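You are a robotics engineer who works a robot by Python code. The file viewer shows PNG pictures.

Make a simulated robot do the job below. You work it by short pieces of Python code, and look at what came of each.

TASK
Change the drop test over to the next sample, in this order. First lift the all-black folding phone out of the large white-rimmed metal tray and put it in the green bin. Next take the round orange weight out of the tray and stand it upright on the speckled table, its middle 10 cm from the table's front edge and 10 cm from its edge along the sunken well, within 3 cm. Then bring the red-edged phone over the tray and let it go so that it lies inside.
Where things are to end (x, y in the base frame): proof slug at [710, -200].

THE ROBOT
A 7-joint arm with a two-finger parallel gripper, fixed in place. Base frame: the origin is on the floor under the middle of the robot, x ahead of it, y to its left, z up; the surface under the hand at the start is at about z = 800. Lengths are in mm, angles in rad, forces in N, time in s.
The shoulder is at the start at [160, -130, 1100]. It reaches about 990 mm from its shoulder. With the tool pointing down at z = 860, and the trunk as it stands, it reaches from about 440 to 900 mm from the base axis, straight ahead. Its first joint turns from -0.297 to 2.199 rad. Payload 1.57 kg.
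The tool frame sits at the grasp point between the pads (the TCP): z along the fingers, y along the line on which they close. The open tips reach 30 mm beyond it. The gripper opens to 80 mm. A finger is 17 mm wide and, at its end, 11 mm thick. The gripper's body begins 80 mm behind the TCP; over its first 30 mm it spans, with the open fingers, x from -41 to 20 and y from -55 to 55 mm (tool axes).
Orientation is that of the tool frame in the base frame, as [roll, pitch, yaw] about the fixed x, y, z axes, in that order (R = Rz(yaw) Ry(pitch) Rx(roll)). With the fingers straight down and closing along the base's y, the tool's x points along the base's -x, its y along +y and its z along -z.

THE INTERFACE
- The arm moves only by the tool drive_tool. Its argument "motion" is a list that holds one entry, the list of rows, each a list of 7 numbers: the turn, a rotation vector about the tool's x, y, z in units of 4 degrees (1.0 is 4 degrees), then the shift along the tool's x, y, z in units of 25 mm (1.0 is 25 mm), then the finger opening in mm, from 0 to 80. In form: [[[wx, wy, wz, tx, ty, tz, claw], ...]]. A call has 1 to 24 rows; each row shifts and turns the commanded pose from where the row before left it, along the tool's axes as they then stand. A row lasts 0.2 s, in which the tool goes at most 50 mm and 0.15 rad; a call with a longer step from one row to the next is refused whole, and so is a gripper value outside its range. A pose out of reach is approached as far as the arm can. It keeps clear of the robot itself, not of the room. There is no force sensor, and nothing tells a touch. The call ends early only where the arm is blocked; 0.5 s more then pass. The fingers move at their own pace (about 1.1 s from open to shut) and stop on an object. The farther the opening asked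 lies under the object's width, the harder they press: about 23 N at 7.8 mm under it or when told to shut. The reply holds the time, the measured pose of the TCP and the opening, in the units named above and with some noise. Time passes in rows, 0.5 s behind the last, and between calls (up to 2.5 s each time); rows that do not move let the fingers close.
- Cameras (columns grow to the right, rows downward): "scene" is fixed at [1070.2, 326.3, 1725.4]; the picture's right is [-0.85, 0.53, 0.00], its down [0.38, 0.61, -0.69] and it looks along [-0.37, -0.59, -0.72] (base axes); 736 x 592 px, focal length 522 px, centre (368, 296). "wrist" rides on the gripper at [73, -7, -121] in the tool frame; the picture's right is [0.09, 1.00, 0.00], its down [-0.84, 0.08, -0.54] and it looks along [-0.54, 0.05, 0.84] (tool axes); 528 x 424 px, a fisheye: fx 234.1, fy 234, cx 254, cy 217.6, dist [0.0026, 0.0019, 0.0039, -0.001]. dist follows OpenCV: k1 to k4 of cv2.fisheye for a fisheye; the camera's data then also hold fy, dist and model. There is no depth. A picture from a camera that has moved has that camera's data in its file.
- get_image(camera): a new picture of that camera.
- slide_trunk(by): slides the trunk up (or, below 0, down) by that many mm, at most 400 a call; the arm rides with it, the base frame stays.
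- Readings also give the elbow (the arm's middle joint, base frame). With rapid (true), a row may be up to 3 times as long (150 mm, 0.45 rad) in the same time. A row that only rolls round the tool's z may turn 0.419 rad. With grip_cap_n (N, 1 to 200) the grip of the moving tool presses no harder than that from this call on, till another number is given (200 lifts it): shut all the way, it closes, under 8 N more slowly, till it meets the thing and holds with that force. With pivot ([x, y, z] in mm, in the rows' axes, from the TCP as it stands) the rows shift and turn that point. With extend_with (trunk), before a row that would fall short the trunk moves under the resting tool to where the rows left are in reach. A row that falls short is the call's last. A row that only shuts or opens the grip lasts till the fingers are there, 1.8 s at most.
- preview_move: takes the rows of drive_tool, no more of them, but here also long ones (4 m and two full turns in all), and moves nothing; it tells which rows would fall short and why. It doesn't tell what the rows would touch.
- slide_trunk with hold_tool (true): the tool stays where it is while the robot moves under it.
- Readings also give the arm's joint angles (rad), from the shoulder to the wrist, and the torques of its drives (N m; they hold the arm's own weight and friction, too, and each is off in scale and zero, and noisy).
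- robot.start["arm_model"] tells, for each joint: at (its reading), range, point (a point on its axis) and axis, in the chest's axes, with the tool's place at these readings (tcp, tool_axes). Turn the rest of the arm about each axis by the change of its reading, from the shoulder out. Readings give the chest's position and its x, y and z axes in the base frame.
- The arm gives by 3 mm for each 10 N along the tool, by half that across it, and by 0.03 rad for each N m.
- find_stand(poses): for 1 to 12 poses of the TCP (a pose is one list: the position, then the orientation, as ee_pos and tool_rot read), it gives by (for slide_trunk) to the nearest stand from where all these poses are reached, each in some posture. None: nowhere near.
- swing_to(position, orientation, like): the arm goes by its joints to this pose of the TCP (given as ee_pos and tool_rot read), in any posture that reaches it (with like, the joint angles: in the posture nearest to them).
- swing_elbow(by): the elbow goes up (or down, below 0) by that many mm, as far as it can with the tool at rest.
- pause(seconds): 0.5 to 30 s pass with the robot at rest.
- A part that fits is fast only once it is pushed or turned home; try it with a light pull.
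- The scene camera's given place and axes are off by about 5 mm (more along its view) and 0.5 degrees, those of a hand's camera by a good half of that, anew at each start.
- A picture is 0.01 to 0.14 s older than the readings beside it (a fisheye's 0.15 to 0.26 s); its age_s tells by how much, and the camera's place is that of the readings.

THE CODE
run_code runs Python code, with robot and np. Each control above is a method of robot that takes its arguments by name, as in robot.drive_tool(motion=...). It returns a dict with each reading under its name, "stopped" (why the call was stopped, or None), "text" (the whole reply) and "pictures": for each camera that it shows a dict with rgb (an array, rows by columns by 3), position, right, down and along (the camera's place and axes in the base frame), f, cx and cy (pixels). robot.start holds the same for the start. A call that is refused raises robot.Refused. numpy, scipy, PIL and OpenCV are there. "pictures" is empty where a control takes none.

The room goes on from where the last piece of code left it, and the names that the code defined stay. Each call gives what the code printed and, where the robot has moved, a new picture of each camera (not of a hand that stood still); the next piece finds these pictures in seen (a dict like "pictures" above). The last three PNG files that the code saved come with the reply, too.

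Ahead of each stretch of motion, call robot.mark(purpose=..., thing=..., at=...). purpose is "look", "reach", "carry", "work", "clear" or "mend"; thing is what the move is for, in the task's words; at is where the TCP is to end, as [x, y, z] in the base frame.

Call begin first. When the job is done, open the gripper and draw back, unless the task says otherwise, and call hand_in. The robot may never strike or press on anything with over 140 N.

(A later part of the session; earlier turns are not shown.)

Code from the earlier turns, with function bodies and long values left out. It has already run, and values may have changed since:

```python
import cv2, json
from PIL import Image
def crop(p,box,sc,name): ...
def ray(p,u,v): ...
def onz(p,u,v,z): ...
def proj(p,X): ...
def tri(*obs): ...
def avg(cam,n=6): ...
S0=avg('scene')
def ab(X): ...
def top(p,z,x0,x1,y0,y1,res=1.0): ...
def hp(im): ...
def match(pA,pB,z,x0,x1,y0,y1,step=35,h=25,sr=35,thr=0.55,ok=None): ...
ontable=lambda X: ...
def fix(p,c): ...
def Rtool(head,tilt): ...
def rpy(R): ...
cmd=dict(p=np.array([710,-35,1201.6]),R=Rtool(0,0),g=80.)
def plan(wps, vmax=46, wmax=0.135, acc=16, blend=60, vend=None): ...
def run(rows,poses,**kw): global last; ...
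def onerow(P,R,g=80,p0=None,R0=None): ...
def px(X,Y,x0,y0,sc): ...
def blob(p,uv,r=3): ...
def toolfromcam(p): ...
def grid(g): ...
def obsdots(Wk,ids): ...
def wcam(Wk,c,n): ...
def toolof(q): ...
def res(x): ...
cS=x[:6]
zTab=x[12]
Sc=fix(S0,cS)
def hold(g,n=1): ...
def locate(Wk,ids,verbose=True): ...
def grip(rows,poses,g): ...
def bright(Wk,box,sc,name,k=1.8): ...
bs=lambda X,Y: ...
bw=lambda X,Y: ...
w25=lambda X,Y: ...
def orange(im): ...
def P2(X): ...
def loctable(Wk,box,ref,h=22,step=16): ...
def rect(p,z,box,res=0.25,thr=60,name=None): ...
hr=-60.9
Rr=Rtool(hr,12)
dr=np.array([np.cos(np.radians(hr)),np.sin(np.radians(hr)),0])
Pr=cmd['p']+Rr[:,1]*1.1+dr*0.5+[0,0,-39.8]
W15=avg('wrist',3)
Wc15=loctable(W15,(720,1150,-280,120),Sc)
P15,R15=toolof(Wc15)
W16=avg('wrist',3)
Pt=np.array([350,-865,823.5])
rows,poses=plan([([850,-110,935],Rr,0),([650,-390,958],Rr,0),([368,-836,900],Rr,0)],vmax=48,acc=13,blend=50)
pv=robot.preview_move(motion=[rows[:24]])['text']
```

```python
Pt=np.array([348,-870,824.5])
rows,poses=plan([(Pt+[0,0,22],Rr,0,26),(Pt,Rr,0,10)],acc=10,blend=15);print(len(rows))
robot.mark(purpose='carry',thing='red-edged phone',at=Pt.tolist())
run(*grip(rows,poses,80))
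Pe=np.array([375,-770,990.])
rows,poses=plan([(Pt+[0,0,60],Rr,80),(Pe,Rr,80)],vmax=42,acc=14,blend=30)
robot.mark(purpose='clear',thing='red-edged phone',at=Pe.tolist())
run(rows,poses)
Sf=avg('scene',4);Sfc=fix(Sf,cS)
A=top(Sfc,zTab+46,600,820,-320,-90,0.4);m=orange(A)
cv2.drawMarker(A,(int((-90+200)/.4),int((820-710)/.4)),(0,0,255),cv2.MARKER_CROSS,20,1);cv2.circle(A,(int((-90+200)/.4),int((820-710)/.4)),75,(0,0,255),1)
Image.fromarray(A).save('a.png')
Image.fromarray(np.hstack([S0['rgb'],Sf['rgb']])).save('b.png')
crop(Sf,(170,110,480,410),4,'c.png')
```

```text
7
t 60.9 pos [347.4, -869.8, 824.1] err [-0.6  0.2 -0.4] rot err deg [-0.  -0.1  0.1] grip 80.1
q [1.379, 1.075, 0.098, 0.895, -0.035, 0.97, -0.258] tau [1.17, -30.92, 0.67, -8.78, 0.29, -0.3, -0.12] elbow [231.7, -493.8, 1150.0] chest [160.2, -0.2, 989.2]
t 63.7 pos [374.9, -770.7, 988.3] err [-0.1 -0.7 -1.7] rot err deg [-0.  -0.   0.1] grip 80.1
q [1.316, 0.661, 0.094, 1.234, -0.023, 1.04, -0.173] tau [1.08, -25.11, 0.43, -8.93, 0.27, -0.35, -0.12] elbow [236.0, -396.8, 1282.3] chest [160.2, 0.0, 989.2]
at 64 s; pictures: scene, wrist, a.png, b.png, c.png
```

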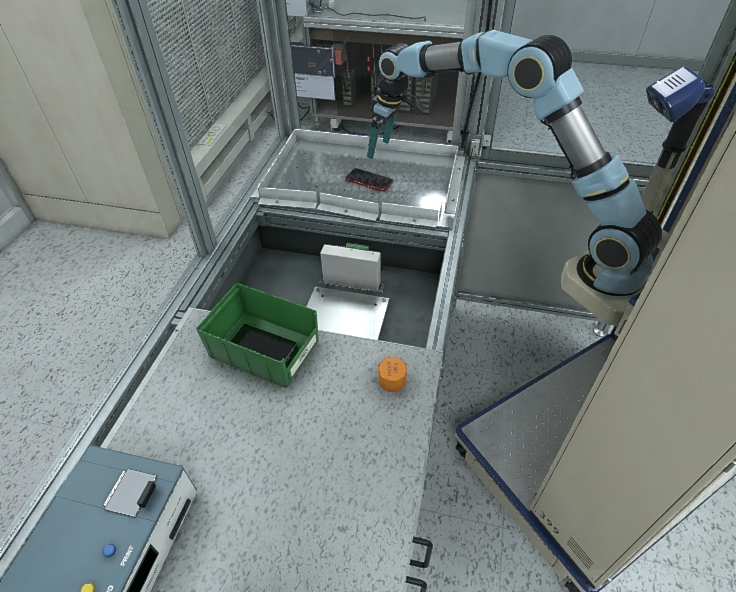

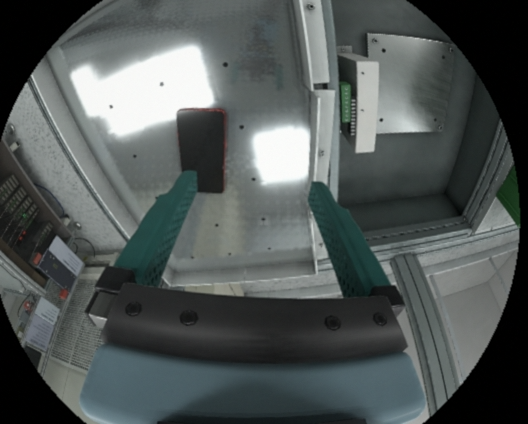

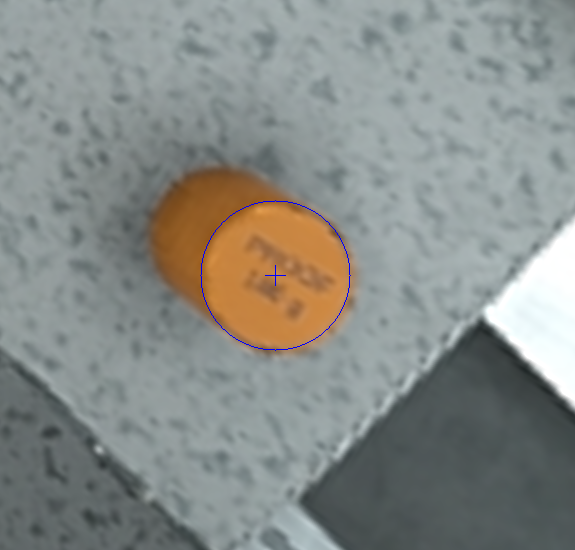

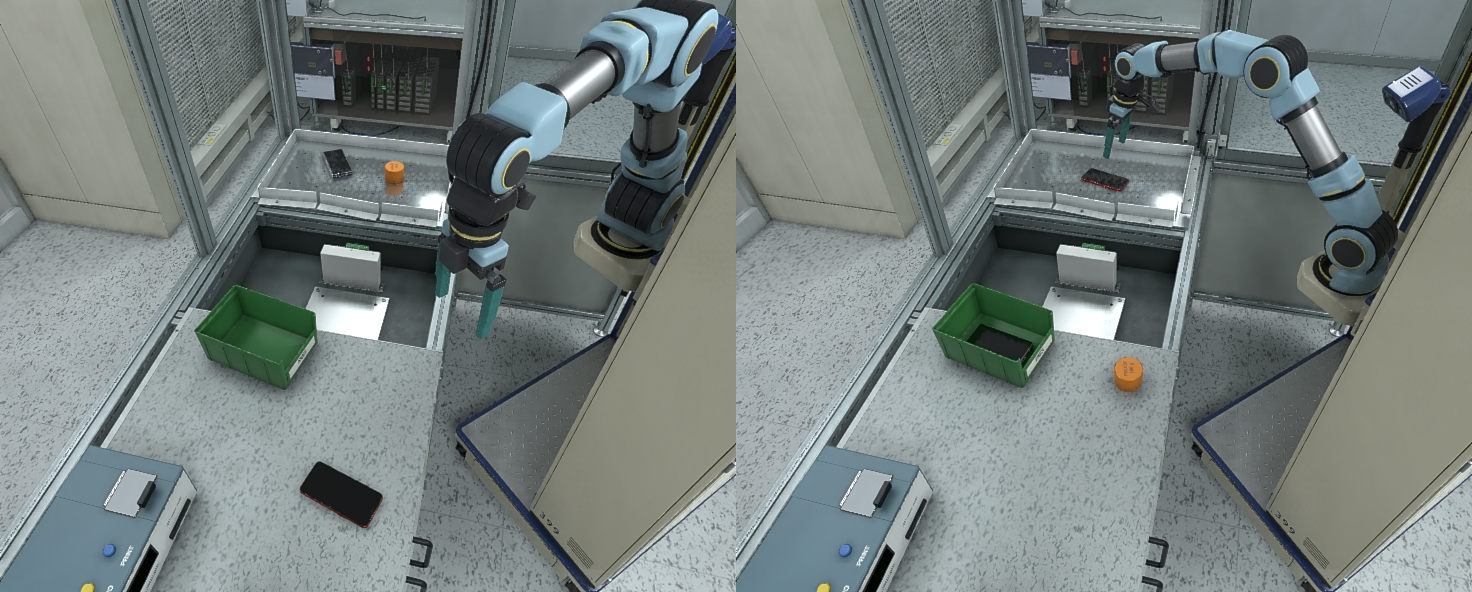

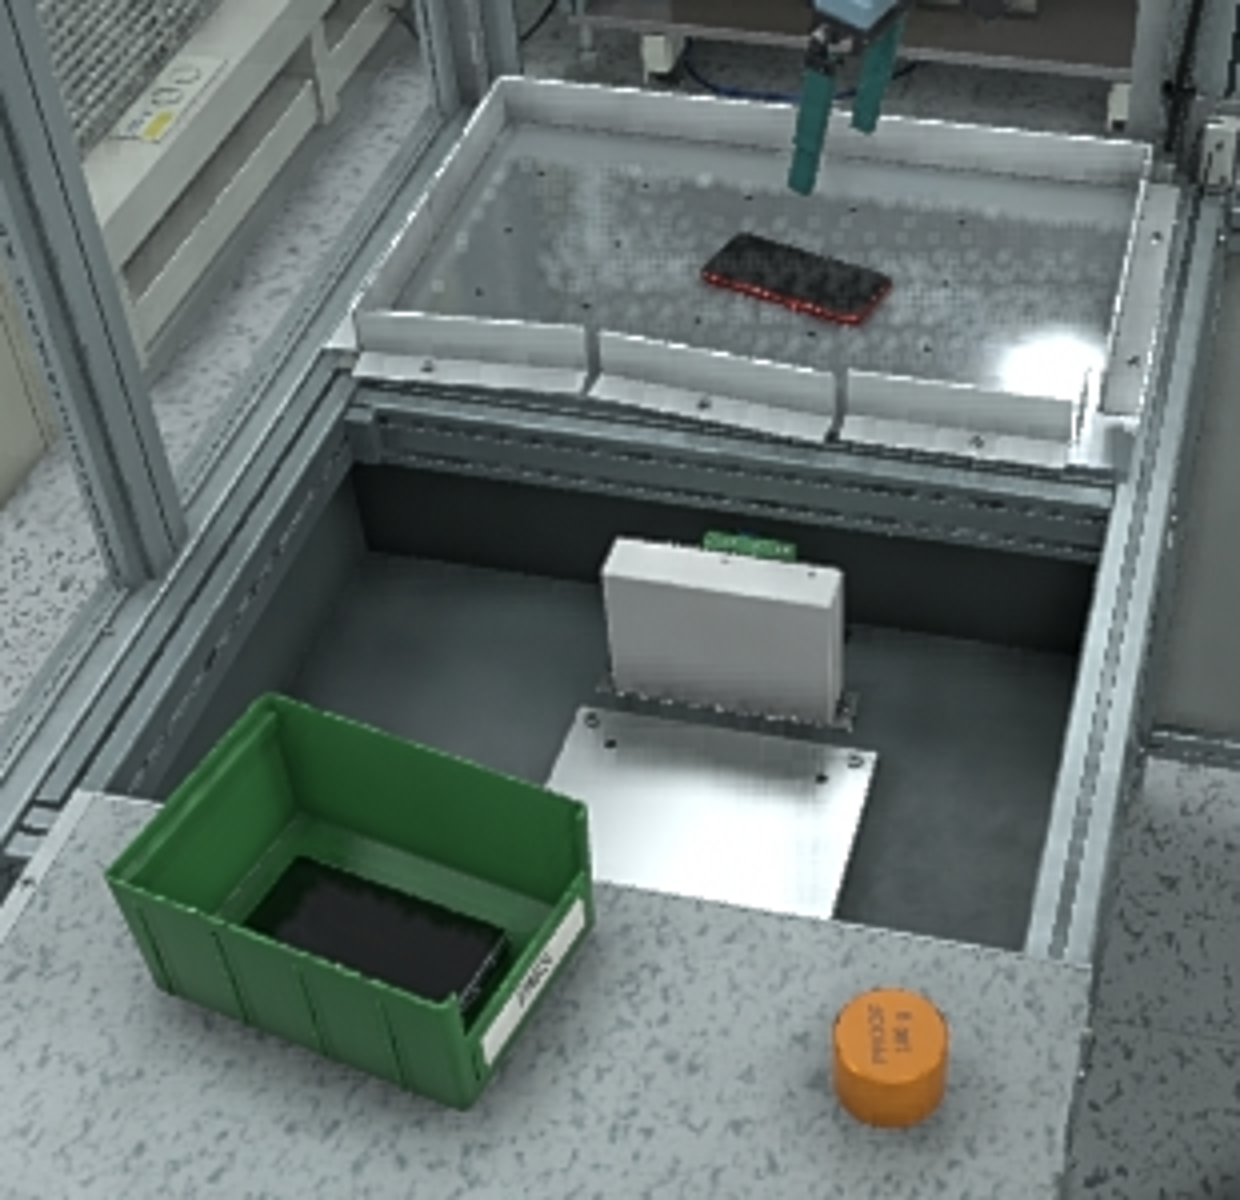

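Request:
hand_in()

```text
Handed in.
```

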